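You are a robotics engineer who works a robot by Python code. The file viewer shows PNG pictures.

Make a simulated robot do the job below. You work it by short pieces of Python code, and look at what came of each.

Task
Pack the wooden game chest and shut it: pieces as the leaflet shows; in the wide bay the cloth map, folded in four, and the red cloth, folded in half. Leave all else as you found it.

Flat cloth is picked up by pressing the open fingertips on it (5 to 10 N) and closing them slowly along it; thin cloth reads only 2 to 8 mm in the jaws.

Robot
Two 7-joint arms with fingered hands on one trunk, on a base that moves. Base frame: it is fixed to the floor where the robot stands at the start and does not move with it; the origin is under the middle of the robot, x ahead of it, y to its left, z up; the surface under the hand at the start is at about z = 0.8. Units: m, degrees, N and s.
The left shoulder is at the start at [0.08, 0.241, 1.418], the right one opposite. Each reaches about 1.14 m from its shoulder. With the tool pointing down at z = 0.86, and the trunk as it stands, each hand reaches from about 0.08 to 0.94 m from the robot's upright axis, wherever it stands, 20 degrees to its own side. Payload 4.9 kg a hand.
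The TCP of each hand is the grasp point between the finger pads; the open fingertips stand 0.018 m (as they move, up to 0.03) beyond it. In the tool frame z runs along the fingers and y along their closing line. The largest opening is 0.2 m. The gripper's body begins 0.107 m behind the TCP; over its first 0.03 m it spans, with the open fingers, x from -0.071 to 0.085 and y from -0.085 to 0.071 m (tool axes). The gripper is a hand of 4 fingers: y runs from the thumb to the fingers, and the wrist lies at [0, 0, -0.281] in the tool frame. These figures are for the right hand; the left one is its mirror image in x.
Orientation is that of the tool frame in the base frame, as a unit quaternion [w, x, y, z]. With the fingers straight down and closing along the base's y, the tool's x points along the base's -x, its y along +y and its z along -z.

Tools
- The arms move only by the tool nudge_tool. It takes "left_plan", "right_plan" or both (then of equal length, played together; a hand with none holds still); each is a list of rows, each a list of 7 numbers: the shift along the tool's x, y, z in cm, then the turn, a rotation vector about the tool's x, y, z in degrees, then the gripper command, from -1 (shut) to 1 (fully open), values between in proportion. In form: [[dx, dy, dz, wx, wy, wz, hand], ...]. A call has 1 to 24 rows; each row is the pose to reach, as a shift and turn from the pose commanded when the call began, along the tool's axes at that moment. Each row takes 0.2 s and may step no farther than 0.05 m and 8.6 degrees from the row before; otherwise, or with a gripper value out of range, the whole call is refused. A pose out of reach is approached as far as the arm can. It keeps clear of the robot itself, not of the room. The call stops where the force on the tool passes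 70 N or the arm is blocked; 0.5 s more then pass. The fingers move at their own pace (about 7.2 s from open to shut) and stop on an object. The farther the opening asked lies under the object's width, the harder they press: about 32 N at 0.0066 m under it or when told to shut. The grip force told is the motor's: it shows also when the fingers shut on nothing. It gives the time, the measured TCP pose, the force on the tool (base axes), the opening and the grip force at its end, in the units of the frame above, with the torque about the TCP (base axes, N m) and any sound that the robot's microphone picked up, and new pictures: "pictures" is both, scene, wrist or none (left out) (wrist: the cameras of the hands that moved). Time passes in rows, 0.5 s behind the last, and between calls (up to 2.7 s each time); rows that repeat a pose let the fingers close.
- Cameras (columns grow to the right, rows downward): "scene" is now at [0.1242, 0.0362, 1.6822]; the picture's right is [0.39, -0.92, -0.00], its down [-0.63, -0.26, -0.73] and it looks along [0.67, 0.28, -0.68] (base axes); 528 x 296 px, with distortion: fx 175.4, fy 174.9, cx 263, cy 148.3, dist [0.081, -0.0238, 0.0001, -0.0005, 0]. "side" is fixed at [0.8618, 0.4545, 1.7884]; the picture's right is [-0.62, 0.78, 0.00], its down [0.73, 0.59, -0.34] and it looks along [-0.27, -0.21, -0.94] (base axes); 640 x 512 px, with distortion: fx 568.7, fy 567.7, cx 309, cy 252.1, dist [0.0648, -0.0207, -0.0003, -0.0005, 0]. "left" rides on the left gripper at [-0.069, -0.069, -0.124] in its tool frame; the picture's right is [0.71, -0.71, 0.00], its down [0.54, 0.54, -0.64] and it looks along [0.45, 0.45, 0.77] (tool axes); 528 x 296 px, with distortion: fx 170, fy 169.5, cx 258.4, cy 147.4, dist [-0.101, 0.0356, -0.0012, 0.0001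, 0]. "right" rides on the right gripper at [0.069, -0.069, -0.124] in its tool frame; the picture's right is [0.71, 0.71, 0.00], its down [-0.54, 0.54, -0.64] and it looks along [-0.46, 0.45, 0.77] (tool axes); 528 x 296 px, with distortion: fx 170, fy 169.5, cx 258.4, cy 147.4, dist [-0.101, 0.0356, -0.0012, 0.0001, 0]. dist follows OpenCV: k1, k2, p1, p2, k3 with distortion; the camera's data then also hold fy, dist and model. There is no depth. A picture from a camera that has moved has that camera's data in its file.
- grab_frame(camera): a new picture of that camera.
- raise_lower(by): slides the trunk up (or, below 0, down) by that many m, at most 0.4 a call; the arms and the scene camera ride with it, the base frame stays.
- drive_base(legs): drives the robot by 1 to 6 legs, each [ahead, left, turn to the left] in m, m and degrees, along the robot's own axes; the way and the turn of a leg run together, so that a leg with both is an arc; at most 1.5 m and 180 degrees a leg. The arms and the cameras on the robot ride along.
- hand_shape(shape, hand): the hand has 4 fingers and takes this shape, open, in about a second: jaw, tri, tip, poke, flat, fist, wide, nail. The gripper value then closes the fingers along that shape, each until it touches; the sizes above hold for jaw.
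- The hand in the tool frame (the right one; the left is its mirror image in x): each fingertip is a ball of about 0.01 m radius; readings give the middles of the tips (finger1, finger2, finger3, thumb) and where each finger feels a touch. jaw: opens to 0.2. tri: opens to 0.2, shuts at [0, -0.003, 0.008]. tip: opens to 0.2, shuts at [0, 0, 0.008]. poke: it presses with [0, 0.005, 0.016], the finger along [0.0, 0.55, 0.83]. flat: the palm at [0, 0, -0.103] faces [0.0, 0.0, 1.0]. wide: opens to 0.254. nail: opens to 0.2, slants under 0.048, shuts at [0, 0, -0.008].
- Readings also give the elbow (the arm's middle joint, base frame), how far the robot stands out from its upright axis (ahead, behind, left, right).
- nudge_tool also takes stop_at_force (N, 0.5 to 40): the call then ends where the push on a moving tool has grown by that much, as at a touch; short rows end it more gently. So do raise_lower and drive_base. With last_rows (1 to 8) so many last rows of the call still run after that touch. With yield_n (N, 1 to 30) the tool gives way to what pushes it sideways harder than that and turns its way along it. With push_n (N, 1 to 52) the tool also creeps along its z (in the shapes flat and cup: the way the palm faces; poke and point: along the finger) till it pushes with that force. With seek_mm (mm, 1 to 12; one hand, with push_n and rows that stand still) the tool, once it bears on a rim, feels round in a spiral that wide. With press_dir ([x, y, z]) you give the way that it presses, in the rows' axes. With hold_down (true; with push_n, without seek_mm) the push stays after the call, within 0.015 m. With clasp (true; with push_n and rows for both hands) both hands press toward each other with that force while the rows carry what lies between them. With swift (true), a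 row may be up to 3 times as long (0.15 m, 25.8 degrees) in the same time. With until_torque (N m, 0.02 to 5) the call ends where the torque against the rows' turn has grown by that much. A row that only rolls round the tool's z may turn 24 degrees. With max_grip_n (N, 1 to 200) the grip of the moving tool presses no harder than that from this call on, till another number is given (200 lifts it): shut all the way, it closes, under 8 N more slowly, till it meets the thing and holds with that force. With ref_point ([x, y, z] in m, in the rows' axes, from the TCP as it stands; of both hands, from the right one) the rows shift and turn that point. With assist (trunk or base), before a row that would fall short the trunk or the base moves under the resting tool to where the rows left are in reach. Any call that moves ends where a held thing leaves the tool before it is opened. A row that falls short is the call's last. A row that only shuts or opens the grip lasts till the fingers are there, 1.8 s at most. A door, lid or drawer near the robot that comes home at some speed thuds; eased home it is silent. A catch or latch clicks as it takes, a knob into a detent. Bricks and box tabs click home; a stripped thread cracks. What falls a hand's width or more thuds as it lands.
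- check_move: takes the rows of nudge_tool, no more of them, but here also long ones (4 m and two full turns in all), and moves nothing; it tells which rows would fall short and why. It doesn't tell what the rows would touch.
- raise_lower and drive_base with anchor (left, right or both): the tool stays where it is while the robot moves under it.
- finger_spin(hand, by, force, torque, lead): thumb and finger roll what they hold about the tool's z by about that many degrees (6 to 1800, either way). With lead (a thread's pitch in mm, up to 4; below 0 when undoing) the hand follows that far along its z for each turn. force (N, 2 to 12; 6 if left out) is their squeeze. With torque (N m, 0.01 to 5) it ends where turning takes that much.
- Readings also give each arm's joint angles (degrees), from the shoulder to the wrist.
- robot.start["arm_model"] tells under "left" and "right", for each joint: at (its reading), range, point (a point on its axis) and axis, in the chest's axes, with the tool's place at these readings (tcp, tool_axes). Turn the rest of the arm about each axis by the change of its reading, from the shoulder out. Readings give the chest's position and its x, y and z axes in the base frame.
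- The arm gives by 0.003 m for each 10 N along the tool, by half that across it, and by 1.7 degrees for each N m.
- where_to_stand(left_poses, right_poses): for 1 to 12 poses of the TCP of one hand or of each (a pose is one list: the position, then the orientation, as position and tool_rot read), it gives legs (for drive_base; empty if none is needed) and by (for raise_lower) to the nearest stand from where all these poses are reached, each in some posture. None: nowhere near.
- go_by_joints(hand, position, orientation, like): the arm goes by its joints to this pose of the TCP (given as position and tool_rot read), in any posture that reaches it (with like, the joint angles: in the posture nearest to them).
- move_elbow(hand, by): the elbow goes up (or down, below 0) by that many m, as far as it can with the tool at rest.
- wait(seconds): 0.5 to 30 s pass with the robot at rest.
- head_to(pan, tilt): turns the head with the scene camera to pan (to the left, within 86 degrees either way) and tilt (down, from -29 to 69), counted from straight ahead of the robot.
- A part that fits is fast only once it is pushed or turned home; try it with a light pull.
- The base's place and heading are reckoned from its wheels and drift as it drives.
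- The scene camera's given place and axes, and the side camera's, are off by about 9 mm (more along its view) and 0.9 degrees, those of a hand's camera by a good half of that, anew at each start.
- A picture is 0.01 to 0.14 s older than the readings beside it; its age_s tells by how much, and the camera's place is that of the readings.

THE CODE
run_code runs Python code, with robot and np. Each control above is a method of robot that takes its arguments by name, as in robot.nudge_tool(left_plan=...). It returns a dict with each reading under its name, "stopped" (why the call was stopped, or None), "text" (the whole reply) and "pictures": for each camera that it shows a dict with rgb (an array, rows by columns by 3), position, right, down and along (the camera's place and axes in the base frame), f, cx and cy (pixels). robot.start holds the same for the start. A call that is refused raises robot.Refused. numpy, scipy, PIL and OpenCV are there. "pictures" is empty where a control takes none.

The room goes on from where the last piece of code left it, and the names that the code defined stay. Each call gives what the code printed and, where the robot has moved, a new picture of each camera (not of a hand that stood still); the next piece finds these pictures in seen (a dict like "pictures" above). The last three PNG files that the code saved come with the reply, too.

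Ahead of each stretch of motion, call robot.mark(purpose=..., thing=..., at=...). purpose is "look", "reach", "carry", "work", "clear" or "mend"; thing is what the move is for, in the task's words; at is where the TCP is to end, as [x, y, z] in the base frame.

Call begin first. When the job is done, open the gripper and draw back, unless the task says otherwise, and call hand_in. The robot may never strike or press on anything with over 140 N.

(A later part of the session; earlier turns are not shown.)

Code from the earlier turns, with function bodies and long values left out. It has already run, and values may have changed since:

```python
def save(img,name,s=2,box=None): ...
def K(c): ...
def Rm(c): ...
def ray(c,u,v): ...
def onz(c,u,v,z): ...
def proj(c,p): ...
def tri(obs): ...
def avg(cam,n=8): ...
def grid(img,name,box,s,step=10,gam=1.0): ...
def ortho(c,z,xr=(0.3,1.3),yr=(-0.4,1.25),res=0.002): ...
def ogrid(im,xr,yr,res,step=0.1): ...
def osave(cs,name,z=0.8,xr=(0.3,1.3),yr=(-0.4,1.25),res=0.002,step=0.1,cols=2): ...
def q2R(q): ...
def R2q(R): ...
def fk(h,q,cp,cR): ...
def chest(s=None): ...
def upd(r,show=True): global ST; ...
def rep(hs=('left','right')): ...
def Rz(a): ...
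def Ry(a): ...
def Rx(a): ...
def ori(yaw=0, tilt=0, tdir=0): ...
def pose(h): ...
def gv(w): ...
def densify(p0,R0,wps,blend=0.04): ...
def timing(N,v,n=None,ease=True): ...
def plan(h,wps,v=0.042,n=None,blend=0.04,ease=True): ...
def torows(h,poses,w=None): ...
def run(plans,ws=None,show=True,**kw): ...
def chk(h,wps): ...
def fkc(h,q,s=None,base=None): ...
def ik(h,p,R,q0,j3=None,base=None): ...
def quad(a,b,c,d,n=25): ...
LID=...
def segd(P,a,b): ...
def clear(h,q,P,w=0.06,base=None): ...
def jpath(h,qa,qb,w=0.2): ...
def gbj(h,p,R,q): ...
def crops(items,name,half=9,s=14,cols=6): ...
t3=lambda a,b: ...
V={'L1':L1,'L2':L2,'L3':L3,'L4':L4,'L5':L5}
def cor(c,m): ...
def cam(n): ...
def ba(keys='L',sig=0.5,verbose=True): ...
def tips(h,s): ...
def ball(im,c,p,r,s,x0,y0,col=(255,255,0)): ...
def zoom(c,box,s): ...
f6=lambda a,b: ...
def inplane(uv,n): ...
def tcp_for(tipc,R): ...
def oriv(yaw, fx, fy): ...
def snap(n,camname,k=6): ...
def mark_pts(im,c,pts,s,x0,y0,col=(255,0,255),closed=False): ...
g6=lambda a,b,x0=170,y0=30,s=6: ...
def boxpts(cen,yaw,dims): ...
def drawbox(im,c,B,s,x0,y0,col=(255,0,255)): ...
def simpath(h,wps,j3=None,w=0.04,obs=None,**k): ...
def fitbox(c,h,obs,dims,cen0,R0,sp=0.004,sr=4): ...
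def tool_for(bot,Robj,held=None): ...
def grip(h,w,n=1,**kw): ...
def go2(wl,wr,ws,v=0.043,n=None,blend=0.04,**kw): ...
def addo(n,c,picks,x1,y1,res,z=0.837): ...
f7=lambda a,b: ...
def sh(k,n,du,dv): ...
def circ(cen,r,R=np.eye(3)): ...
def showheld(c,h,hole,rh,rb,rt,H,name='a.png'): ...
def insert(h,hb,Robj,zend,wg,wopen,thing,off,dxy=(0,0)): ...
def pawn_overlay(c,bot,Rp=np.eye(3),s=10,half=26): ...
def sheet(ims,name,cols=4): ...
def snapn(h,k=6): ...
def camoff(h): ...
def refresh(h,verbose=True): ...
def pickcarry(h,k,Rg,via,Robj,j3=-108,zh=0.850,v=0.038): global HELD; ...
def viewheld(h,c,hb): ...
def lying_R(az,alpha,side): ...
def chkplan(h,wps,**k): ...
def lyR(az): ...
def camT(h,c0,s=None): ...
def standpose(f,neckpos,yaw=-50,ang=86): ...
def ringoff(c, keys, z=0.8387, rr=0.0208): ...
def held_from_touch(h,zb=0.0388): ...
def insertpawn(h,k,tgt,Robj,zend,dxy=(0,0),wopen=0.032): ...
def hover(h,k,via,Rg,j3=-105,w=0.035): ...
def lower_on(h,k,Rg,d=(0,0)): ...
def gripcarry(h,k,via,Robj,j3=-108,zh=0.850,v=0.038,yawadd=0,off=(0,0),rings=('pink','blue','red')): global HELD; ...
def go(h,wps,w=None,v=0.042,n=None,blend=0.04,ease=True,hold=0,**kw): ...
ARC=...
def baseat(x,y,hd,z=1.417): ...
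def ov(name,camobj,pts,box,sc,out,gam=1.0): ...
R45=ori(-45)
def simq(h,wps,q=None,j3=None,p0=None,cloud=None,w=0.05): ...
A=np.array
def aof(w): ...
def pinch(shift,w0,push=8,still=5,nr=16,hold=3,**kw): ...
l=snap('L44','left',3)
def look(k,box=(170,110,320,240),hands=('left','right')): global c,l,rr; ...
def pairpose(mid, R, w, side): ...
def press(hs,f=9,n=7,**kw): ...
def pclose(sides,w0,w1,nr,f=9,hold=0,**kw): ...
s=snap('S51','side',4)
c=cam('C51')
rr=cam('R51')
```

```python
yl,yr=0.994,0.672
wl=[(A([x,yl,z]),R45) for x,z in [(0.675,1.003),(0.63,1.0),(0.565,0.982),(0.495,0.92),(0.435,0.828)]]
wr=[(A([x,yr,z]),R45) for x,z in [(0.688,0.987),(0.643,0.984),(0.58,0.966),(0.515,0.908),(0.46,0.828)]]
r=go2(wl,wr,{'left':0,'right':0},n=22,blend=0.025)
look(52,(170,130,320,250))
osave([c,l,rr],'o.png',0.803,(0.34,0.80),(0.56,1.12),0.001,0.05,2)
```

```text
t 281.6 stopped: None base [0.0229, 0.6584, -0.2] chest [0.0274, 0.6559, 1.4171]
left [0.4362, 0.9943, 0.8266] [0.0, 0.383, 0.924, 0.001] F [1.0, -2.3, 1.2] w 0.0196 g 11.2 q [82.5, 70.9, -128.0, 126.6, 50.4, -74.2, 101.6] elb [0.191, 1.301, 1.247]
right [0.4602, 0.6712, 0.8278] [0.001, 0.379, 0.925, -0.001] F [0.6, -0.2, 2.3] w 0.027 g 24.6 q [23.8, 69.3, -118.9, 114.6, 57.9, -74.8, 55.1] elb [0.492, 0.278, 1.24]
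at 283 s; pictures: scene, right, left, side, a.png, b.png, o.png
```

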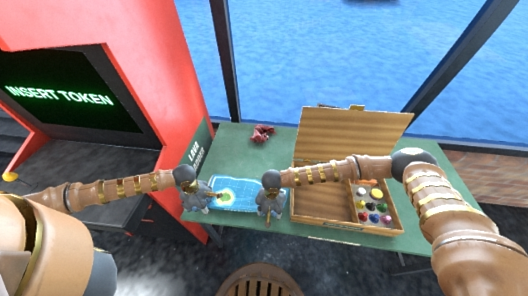

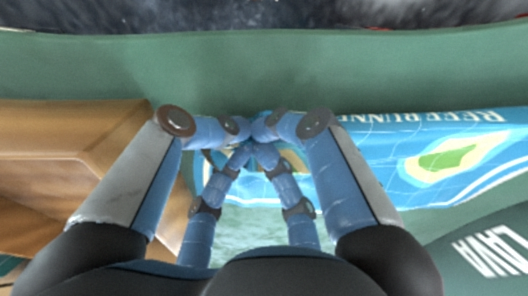

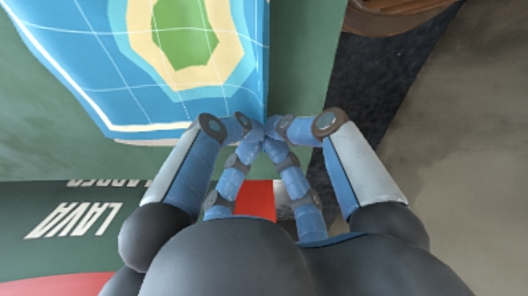

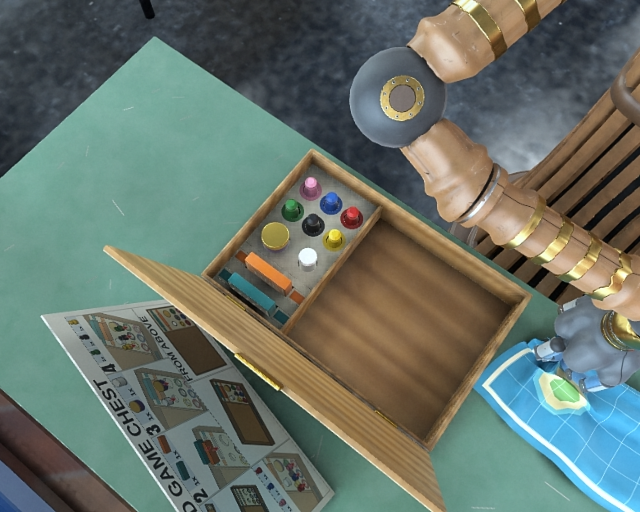

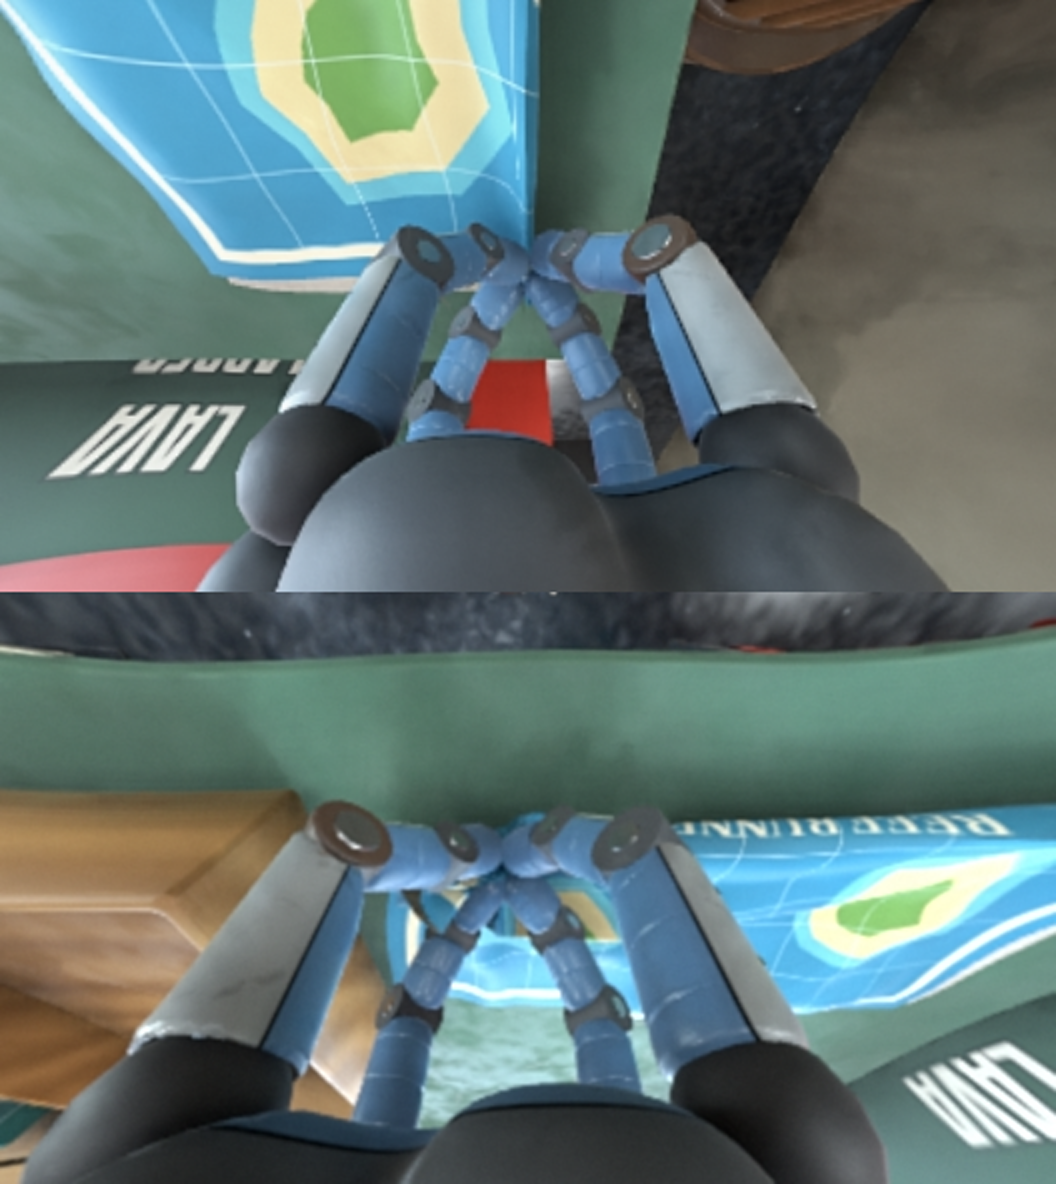

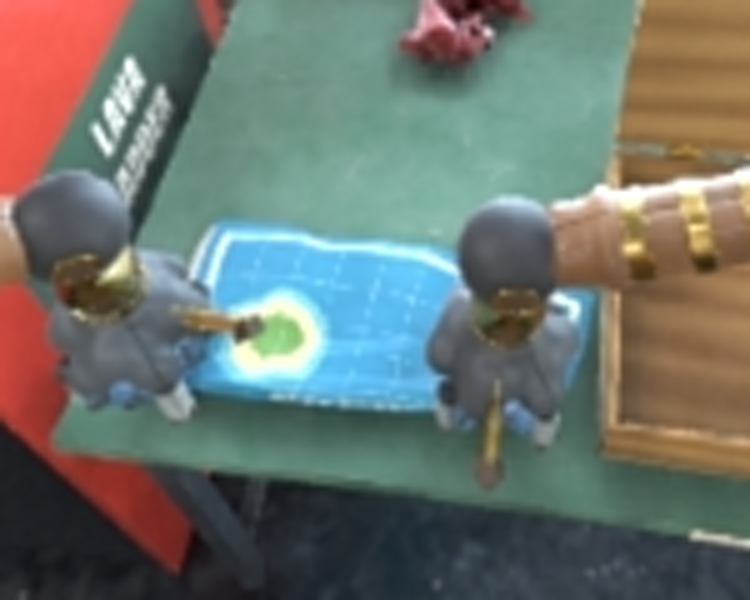

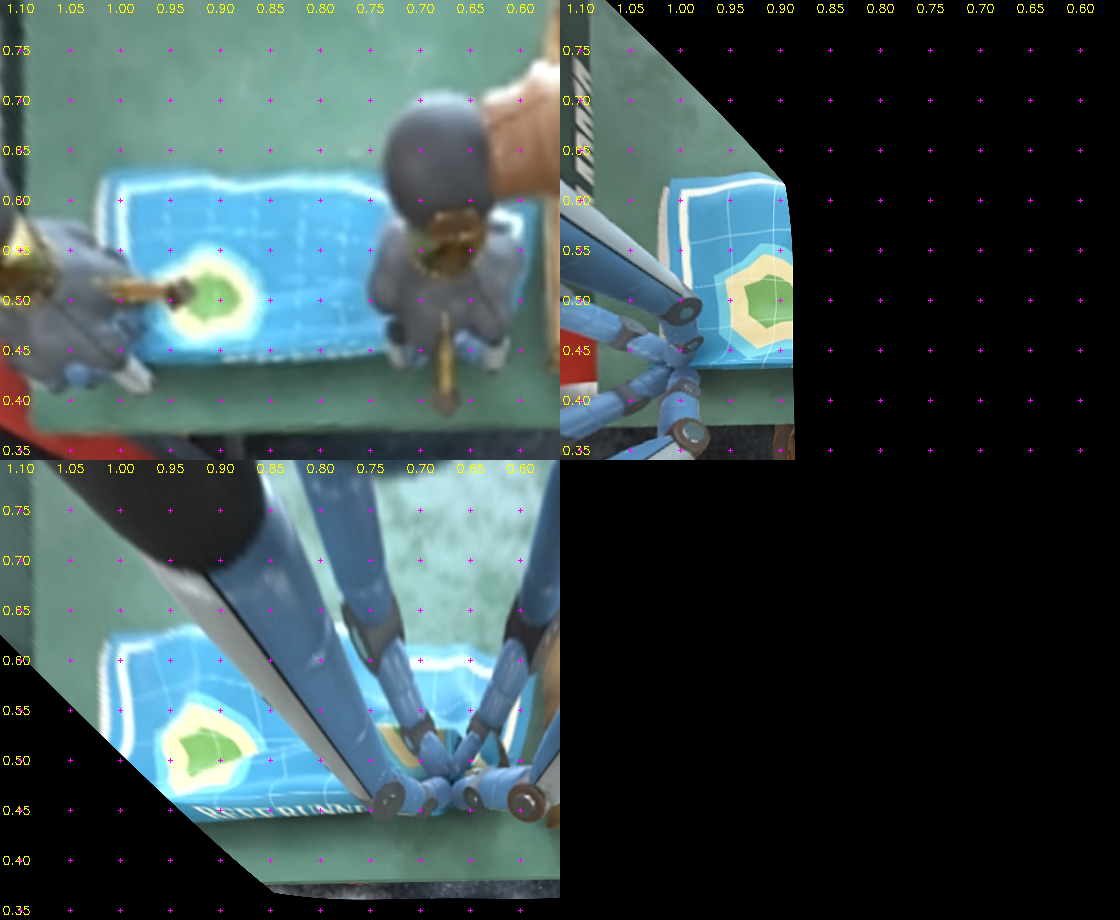

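```python
s=snap('S52','side',6)
save(V['S52']['rgb'],'a.png',6,(460,320,640,512))
save(V['L52']['rgb'],'b.png',4,(0,0,300,190))
save(V['R52']['rgb'],'c.png',4,(180,90,528,240))
```

```text
at 283 s; pictures: a.png, b.png, c.png
```

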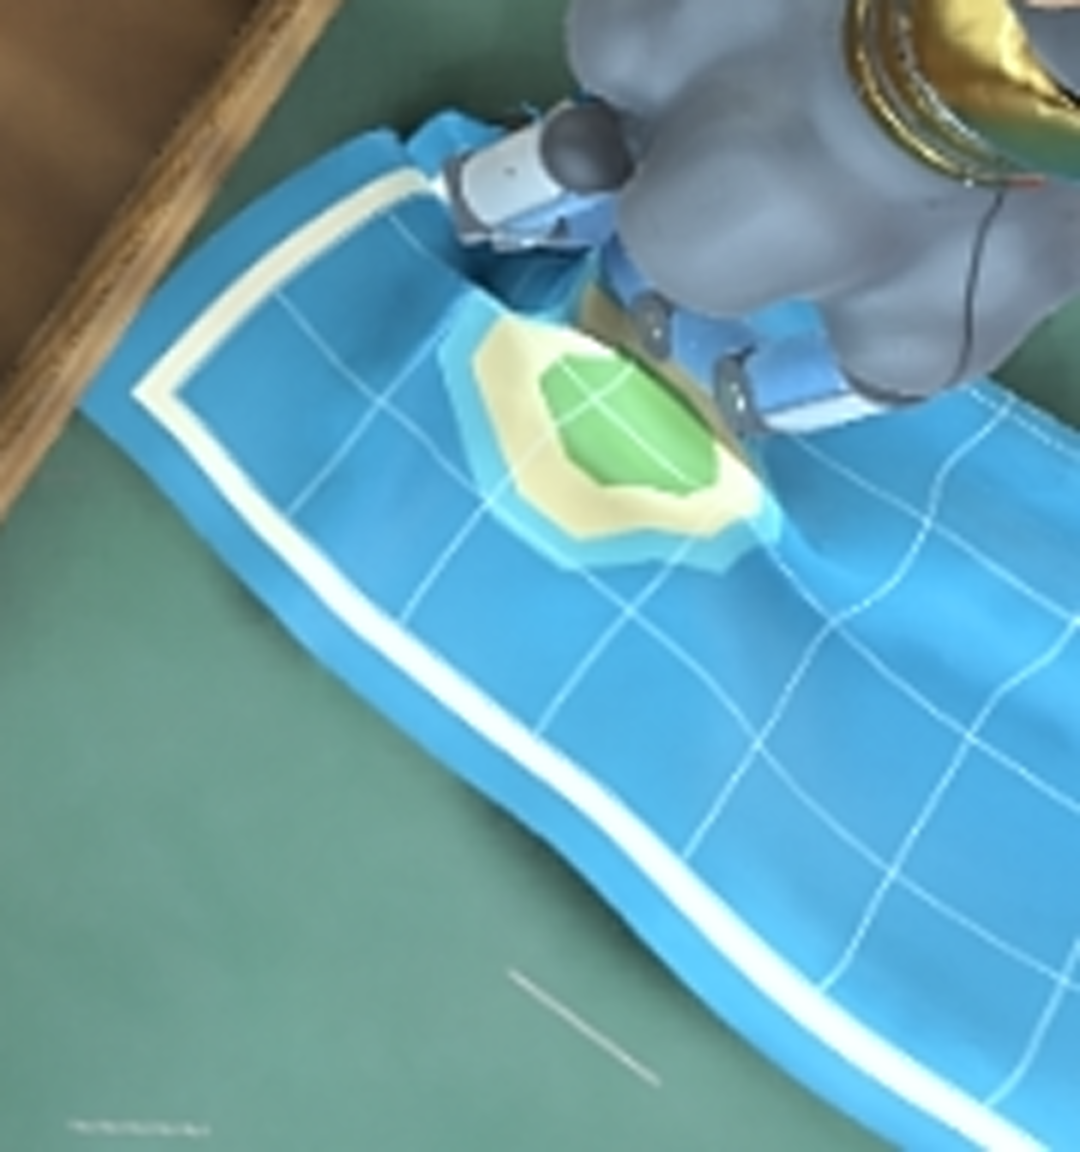

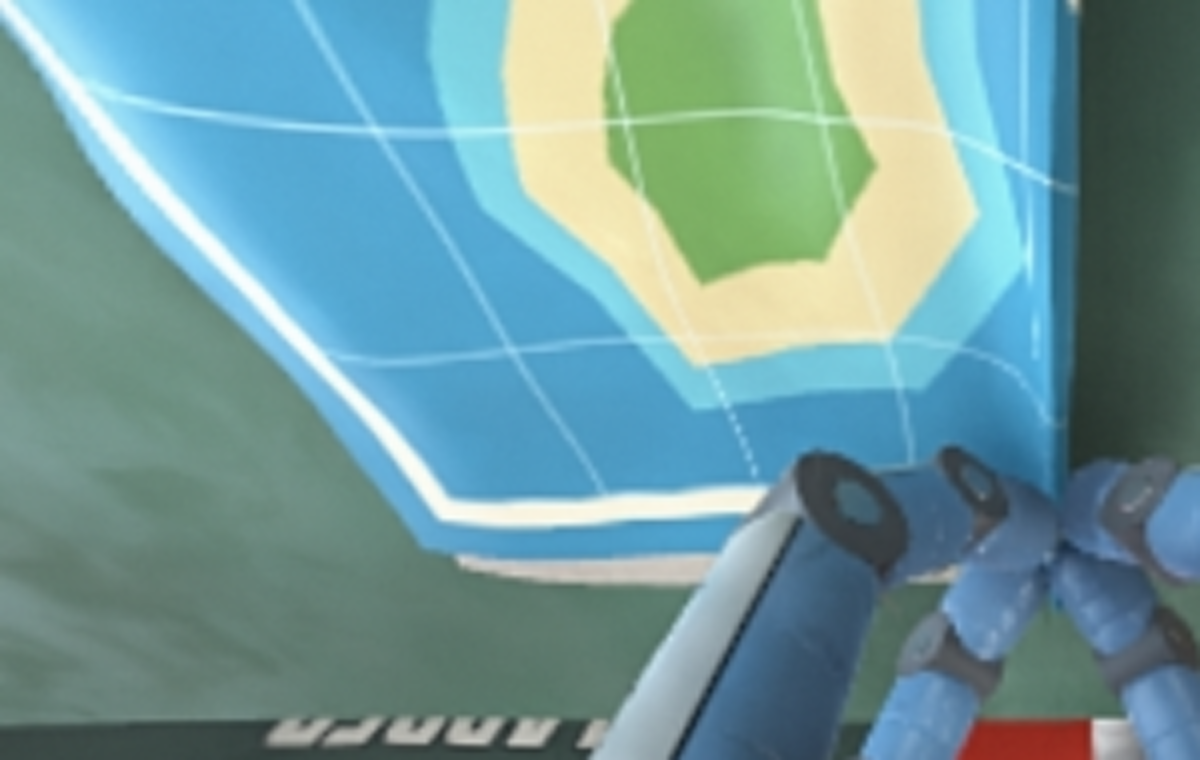

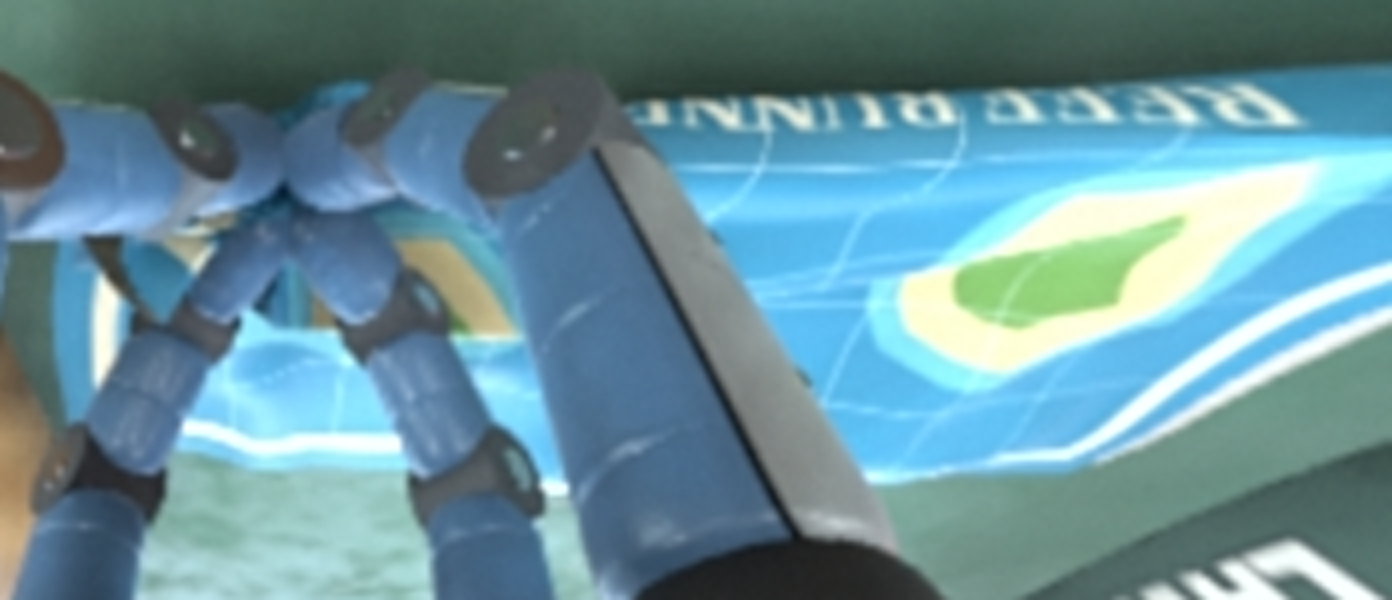

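```python
r=go2([(A([0.402,1.002,0.826]),R45)],[(A([0.41,0.68,0.826]),R45)],{'left':0,'right':0},n=7)
s=snap('S53','side',4); look(53,(170,130,320,250))
osave([c,l,rr,s],'o.png',0.803,(0.34,0.72),(0.56,1.12),0.001,0.05,2)
```

```text
t 284.9 stopped: None base [0.0229, 0.6584, -0.2] chest [0.0271, 0.656, 1.4177]
left [0.4019, 1.0019, 0.8259] [0.0, 0.383, 0.924, 0.0] F [0.3, -1.4, 0.9] w 0.0196 g 10.9 q [86.6, 71.8, -131.6, 129.9, 47.6, -73.5, 101.8] elb [0.16, 1.308, 1.252]
right [0.4103, 0.6807, 0.8256] [-0.001, 0.383, 0.924, 0.002] F [1.6, -0.3, 0.9] w 0.027 g 25.0 q [22.9, 67.0, -120.7, 118.9, 54.0, -76.8, 61.6] elb [0.487, 0.287, 1.223]
at 285 s; pictures: scene, right, left, side, a.png, b.png, o.png
```

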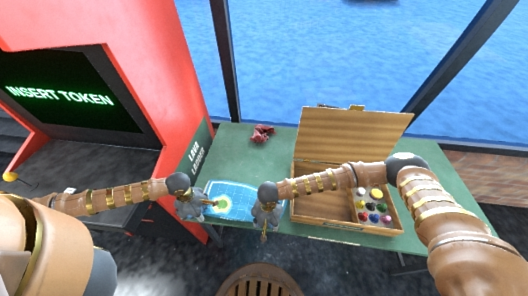

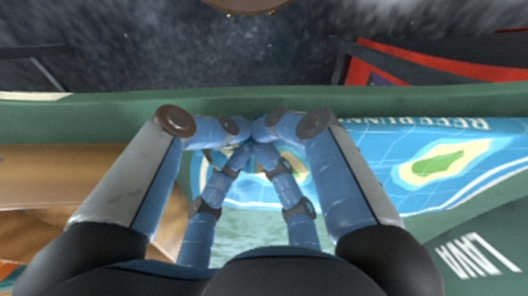

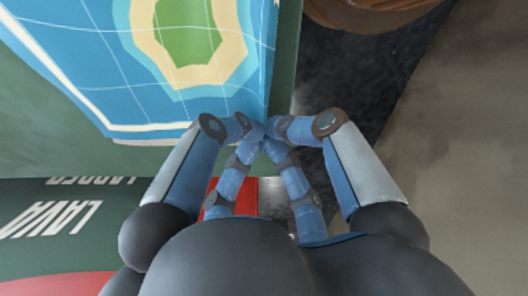

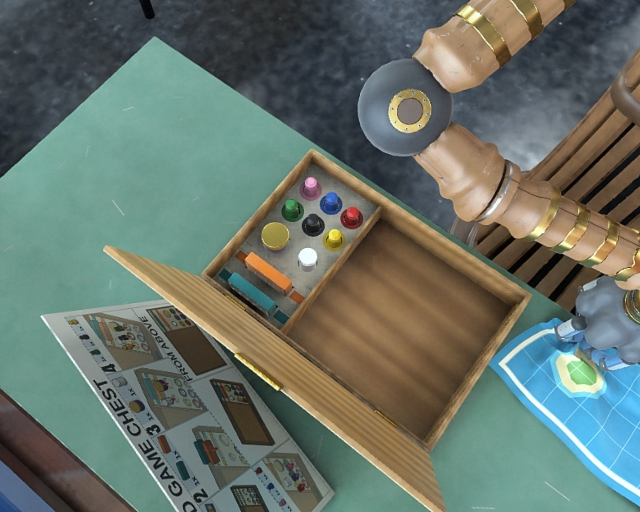

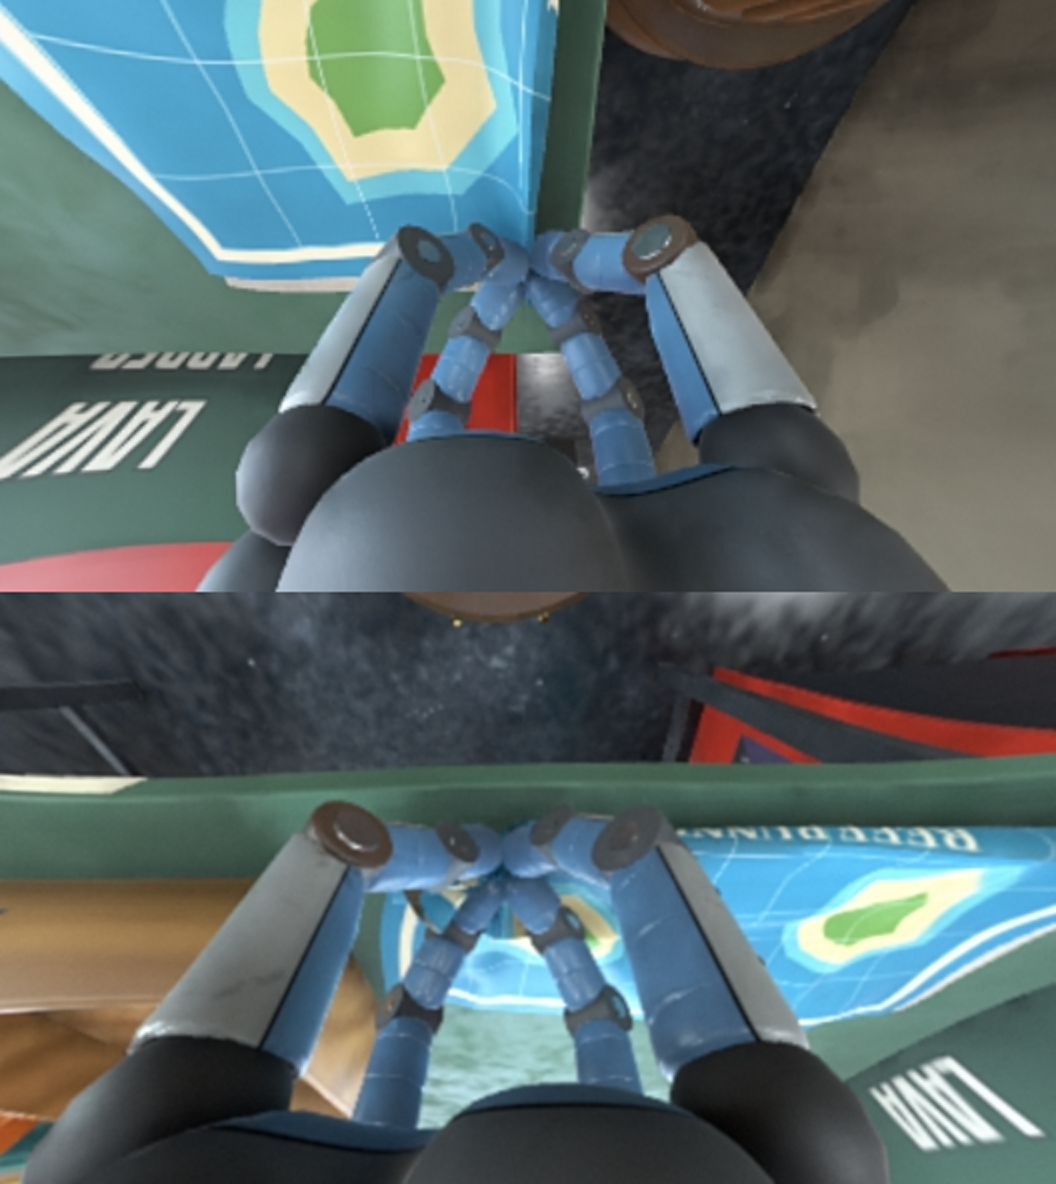

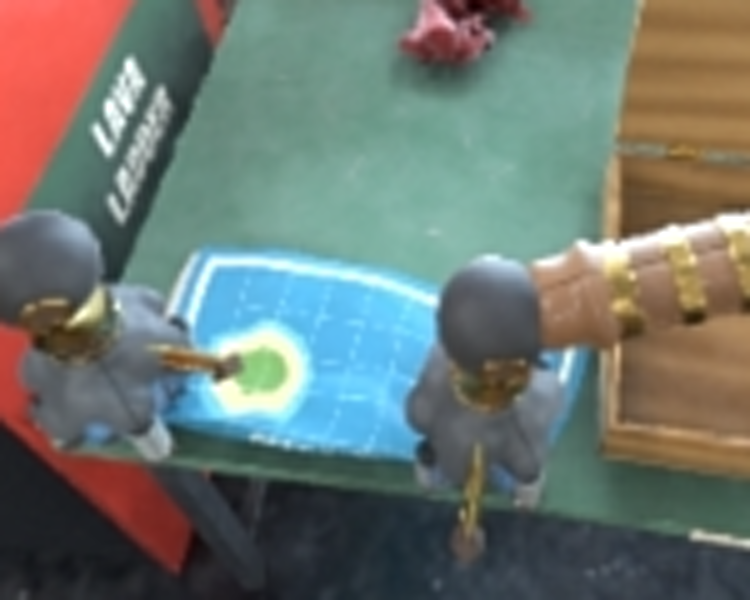

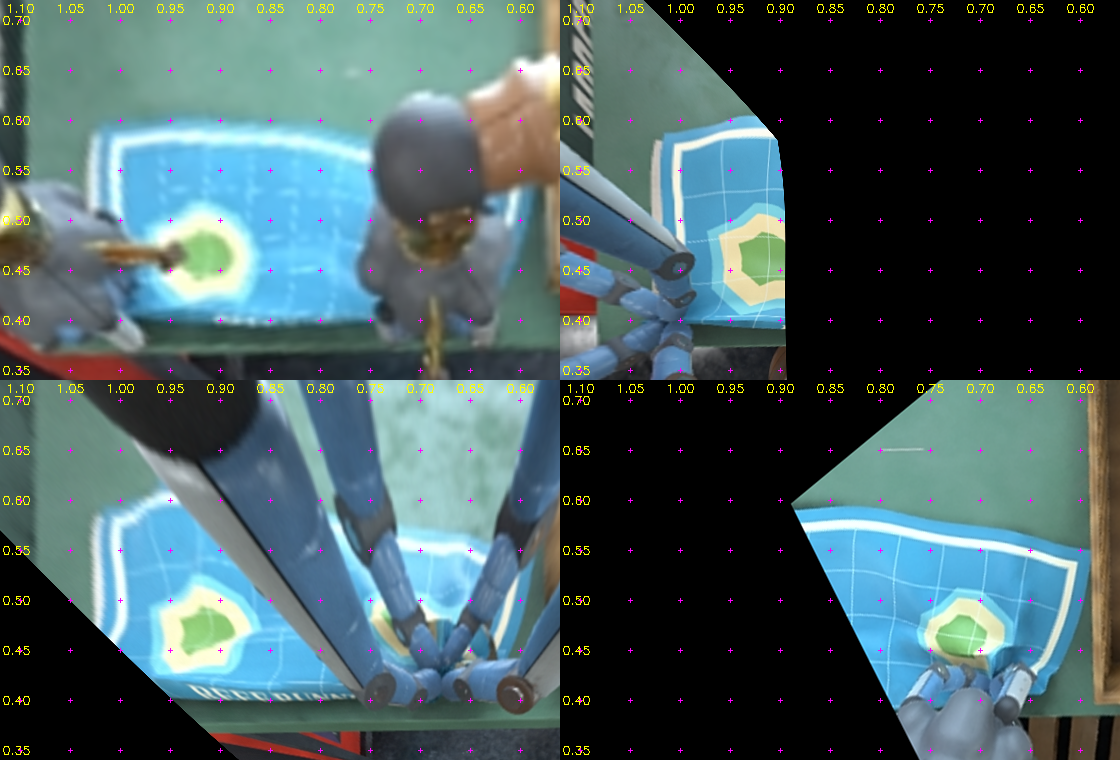

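```python
robot.mark(purpose='clear',thing='cloth map',at=[0.41,0.68,0.89])
p,R=pose('right')
ps=[(p,R,0)]*6+[(p+A([0,0,z]),R,0) for z in (0.005,0.015,0.03,0.045,0.06,0.065)]
r=run({'right':ps},{'right':[0.035,0.045,0.055,0.065,0.075,0.085,0.09,0.09,0.09,0.09,0.09,0.09]})
s=snap('S54','side',4); look(54,(170,130,320,250))
osave([c,l,rr,s],'o.png',0.803,(0.34,0.72),(0.56,1.12),0.001,0.05,2)
```

```text
t 290.0 stopped: None base [0.0229, 0.6584, -0.2] chest [0.0269, 0.656, 1.417]
right [0.4101, 0.6799, 0.8908] [-0.001, 0.383, 0.924, 0.002] F [-0.6, -1.4, 0.5] w 0.0886 g 0.0 q [23.4, 70.9, -115.5, 125.0, 59.2, -81.3, 63.3] elb [0.499, 0.28, 1.254]
at 290 s; pictures: scene, right, side, a.png, b.png, o.png
```

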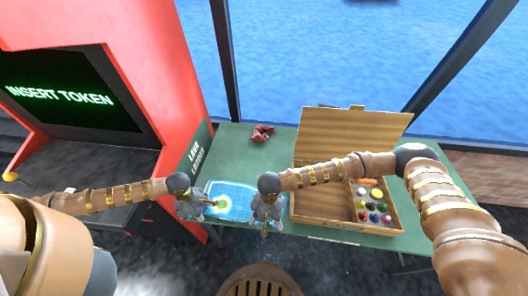

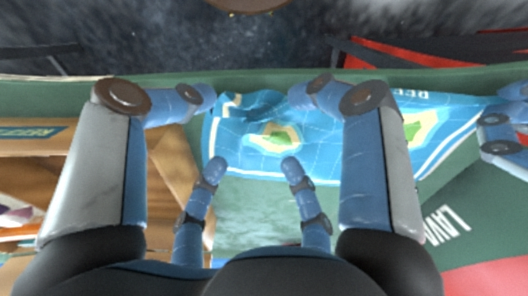

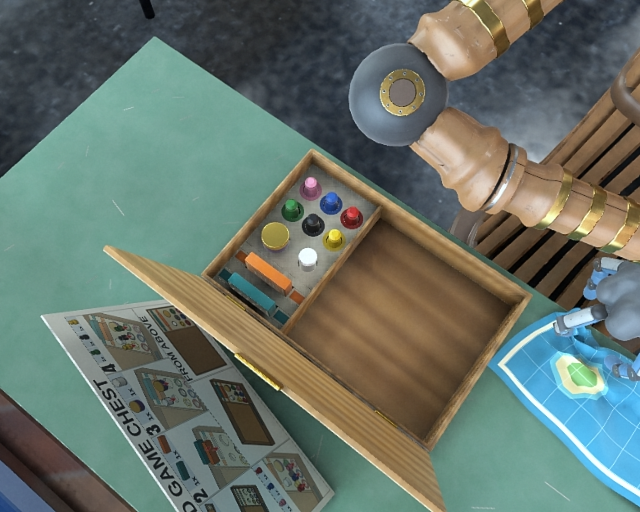

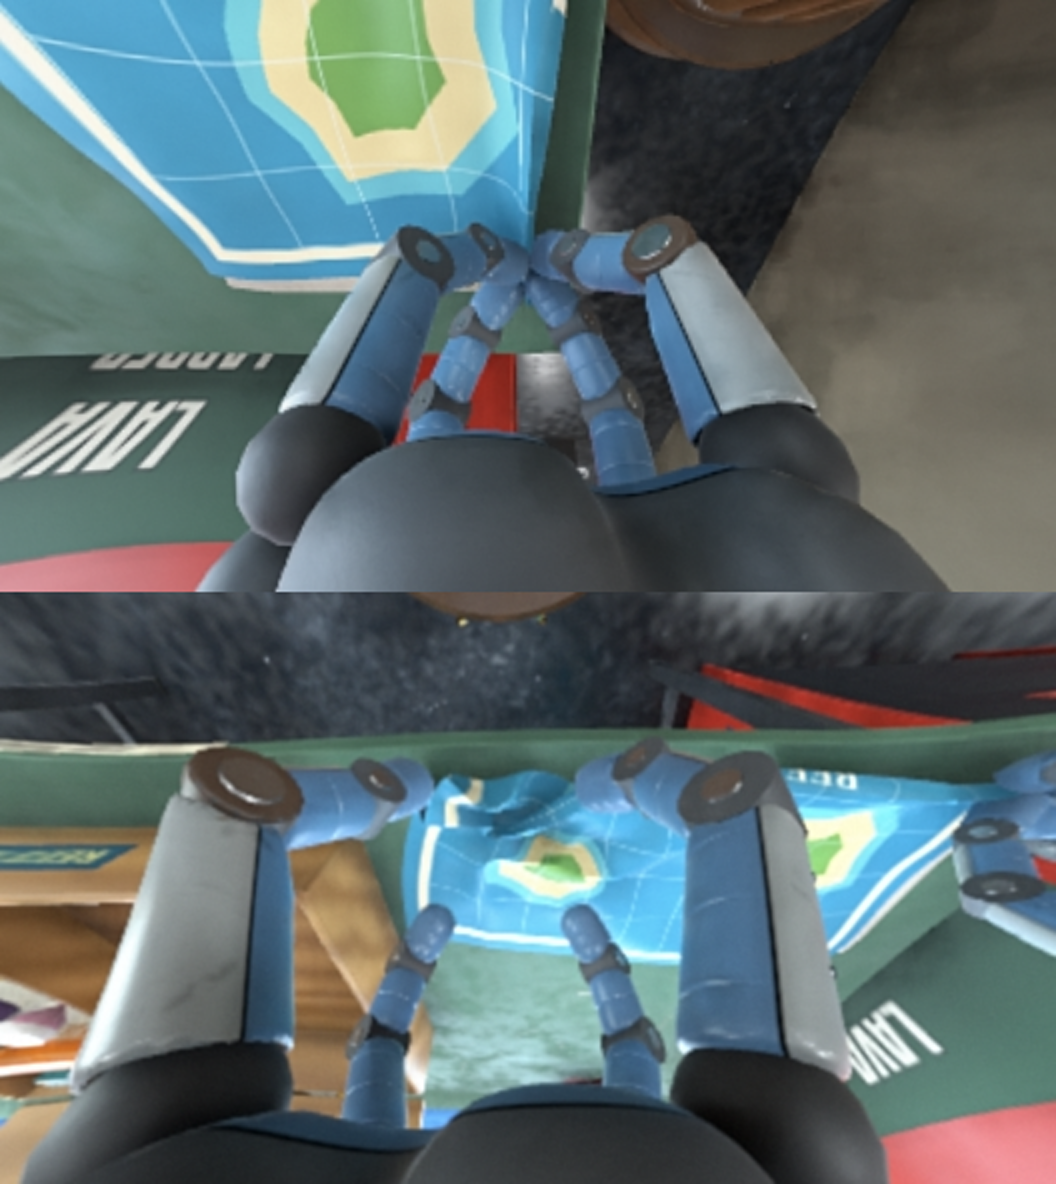

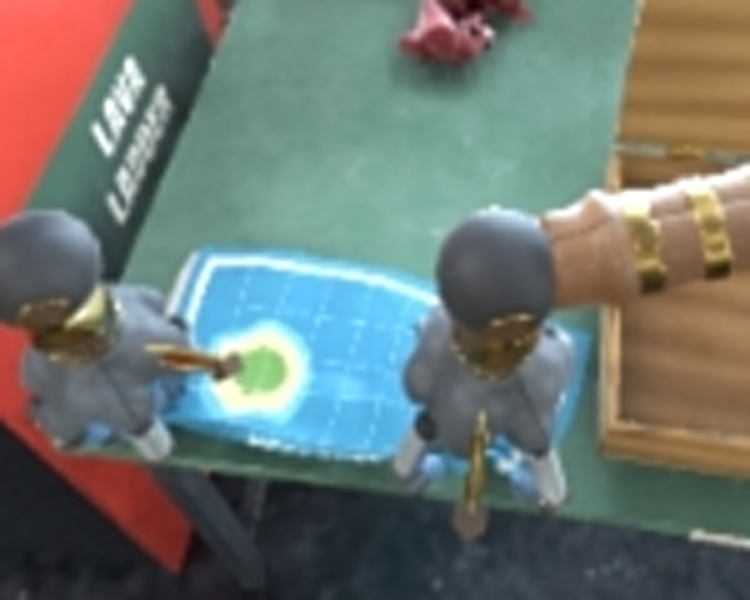

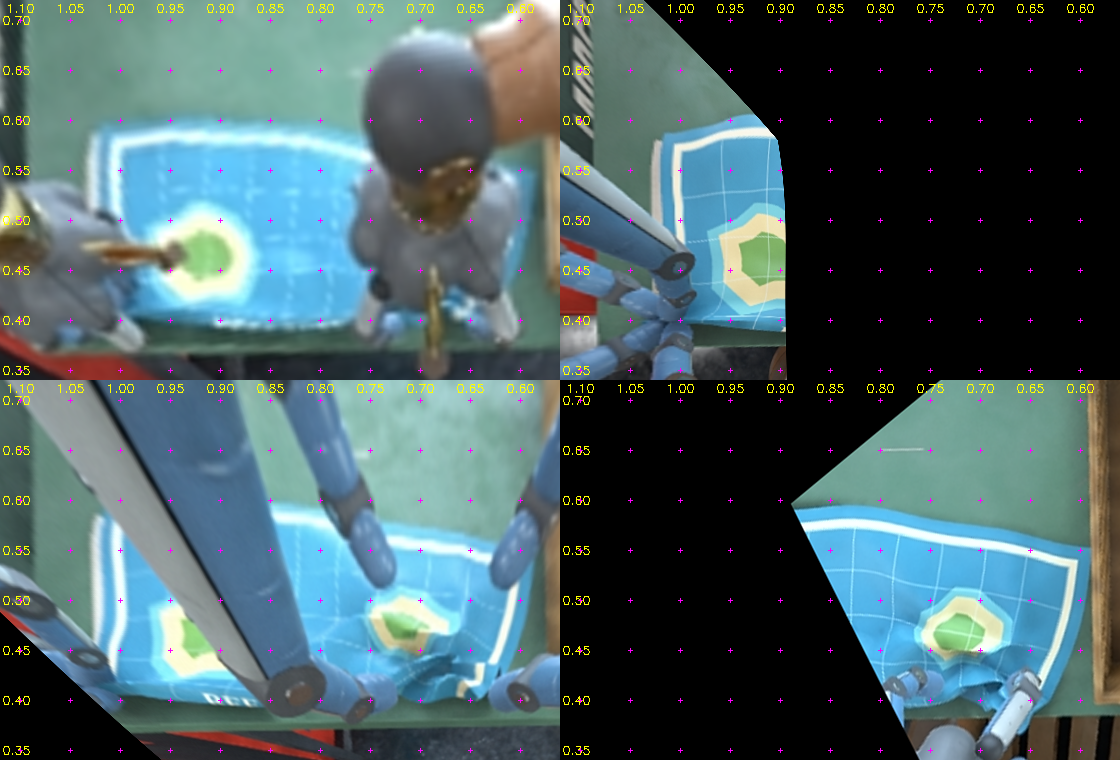

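```python
snap('R54','right',10); snap('S54','side',10)
save(V['R54']['rgb'],'a.png',7,(180,60,350,200))
save(V['S54']['rgb'],'b.png',7,(480,280,640,440))
```

```text
at 290 s; pictures: a.png, b.png
```

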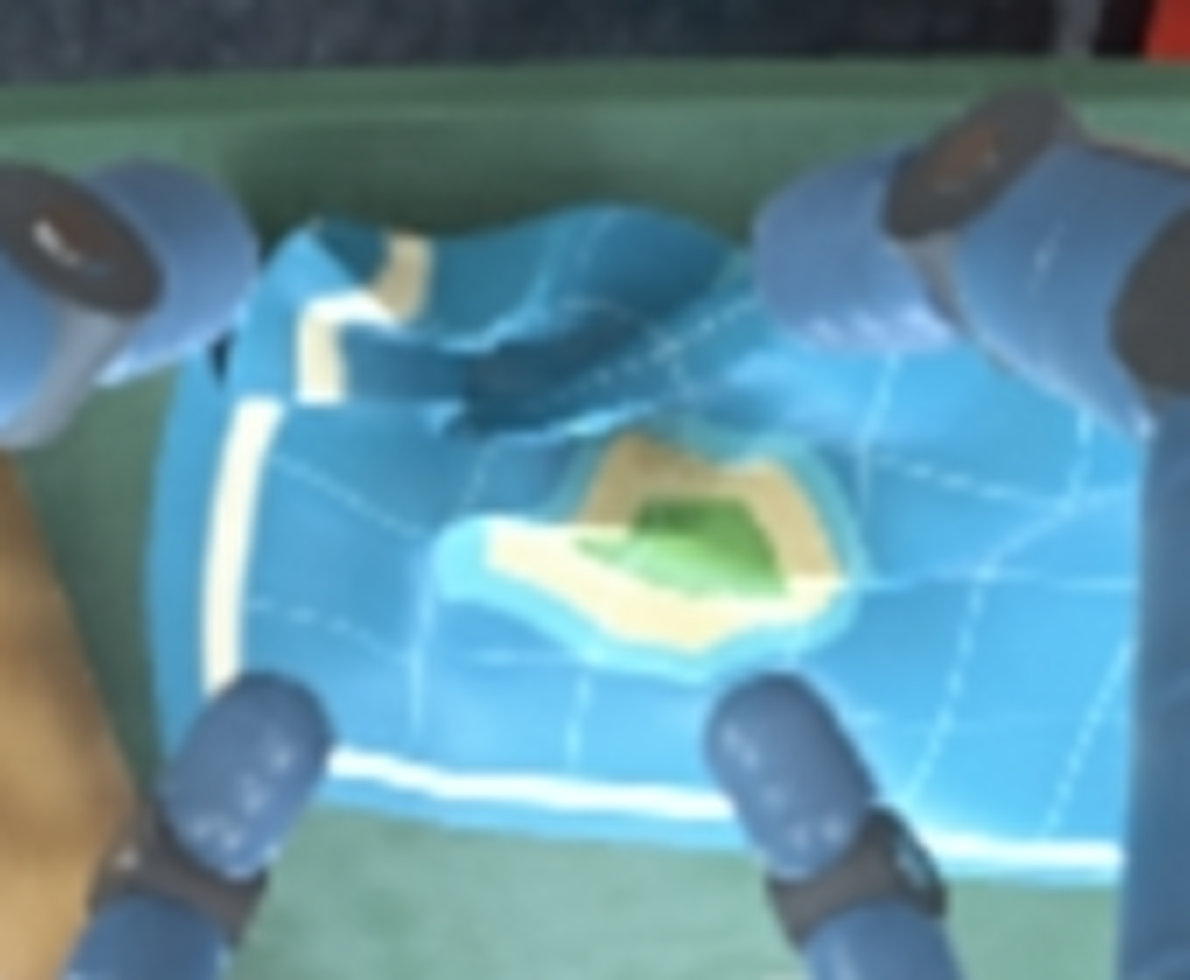

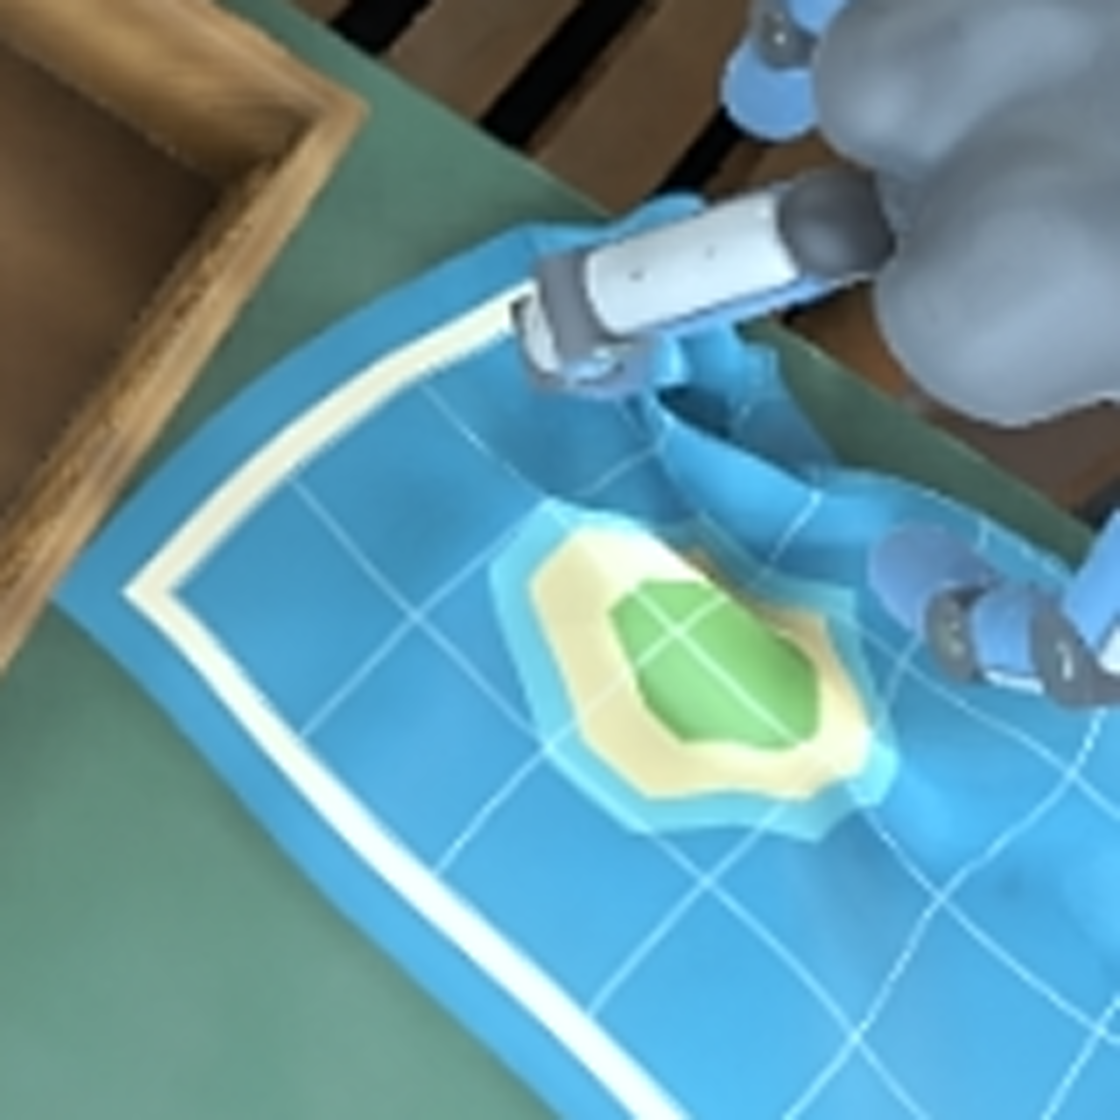

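```python
pl,_=pose('left'); pr,_=pose('right')
robot.mark(purpose='clear',thing='cloth map',at=[0.402,1.0,0.87])
ps=[(pl,R45,0)]*4+[(pl+A([0,0,z]),R45,0) for z in (0.005,0.018,0.035)]
r=run({'left':ps},{'left':[0.028,0.038,0.048,0.058,0.065,0.07,0.075]},show=False)
robot.mark(purpose='reach',thing='cloth map',at=[0.402,0.808,0.82])
wl=[(A([0.45,0.99,0.90]),R45),(A([0.60,0.90,0.90]),R45),(A([0.605,0.805,0.885]),R45)]
wr=[(A([0.405,0.73,0.885]),R45),(A([0.40,0.808,0.865]),R45)]
n=12
rows={'left_plan':torows('left',plan('left',wl,n=n),0.11),'right_plan':torows('right',plan('right',wr,n=n),0.06)}
print(robot.check_move(**rows)['text'])
```

```text
every row is in reach
left fingertips at the last pose, as now bent (base frame): [[0.639, 0.772, 0.878], [0.639, 0.838, 0.878], [0.573, 0.838, 0.878], [0.573, 0.772, 0.877]]
right fingertips at the last pose, as now bent (base frame): [[0.362, 0.846, 0.856], [0.439, 0.846, 0.857], [0.439, 0.768, 0.857], [0.361, 0.769, 0.856]]
at 294 s; pictures: scene, left, side
```

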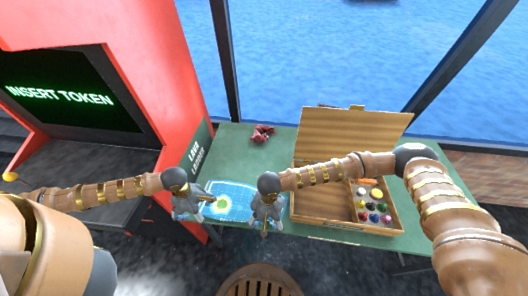

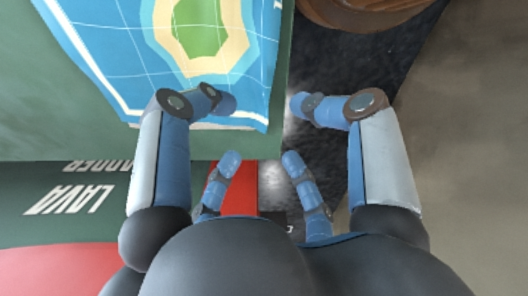

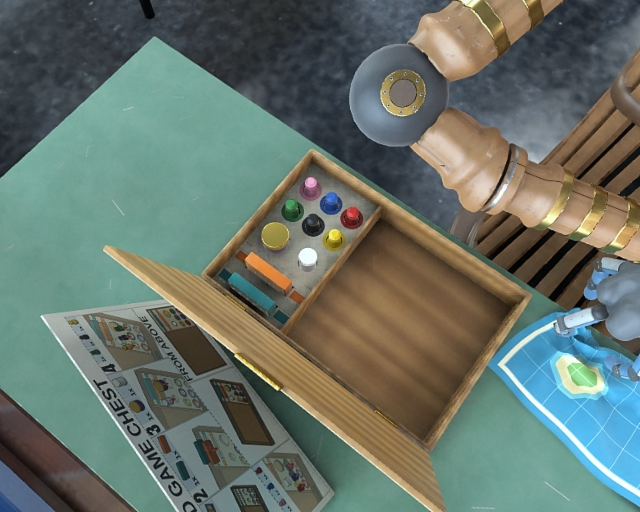

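```python
r=go2(wl,wr,{'left':0.11,'right':0.06},n=12)
s=snap('S55','side',4); look(55,(170,130,320,250))
osave([c,l,rr,s],'o.png',0.806,(0.34,0.72),(0.56,1.12),0.001,0.05,2)
```

```text
t 296.5 stopped: None base [0.0229, 0.6584, -0.2] chest [0.0286, 0.6558, 1.4162]
left [0.6058, 0.8053, 0.8855] [0.0, 0.383, 0.924, 0.001] F [-0.3, -1.8, 1.5] w 0.1081 g 0.1 q [47.2, 67.4, -106.2, 109.8, 62.8, -83.6, 112.5] elb [0.41, 1.166, 1.234]
right [0.3997, 0.8078, 0.8649] [0.001, 0.383, 0.924, 0.001] F [-0.2, -1.2, 1.0] w 0.0596 g 0.1 q [5.3, 65.8, -108.7, 110.6, 60.1, -82.6, 66.3] elb [0.506, 0.413, 1.221]
at 296 s; pictures: scene, right, left, side, a.png, b.png, o.png
```

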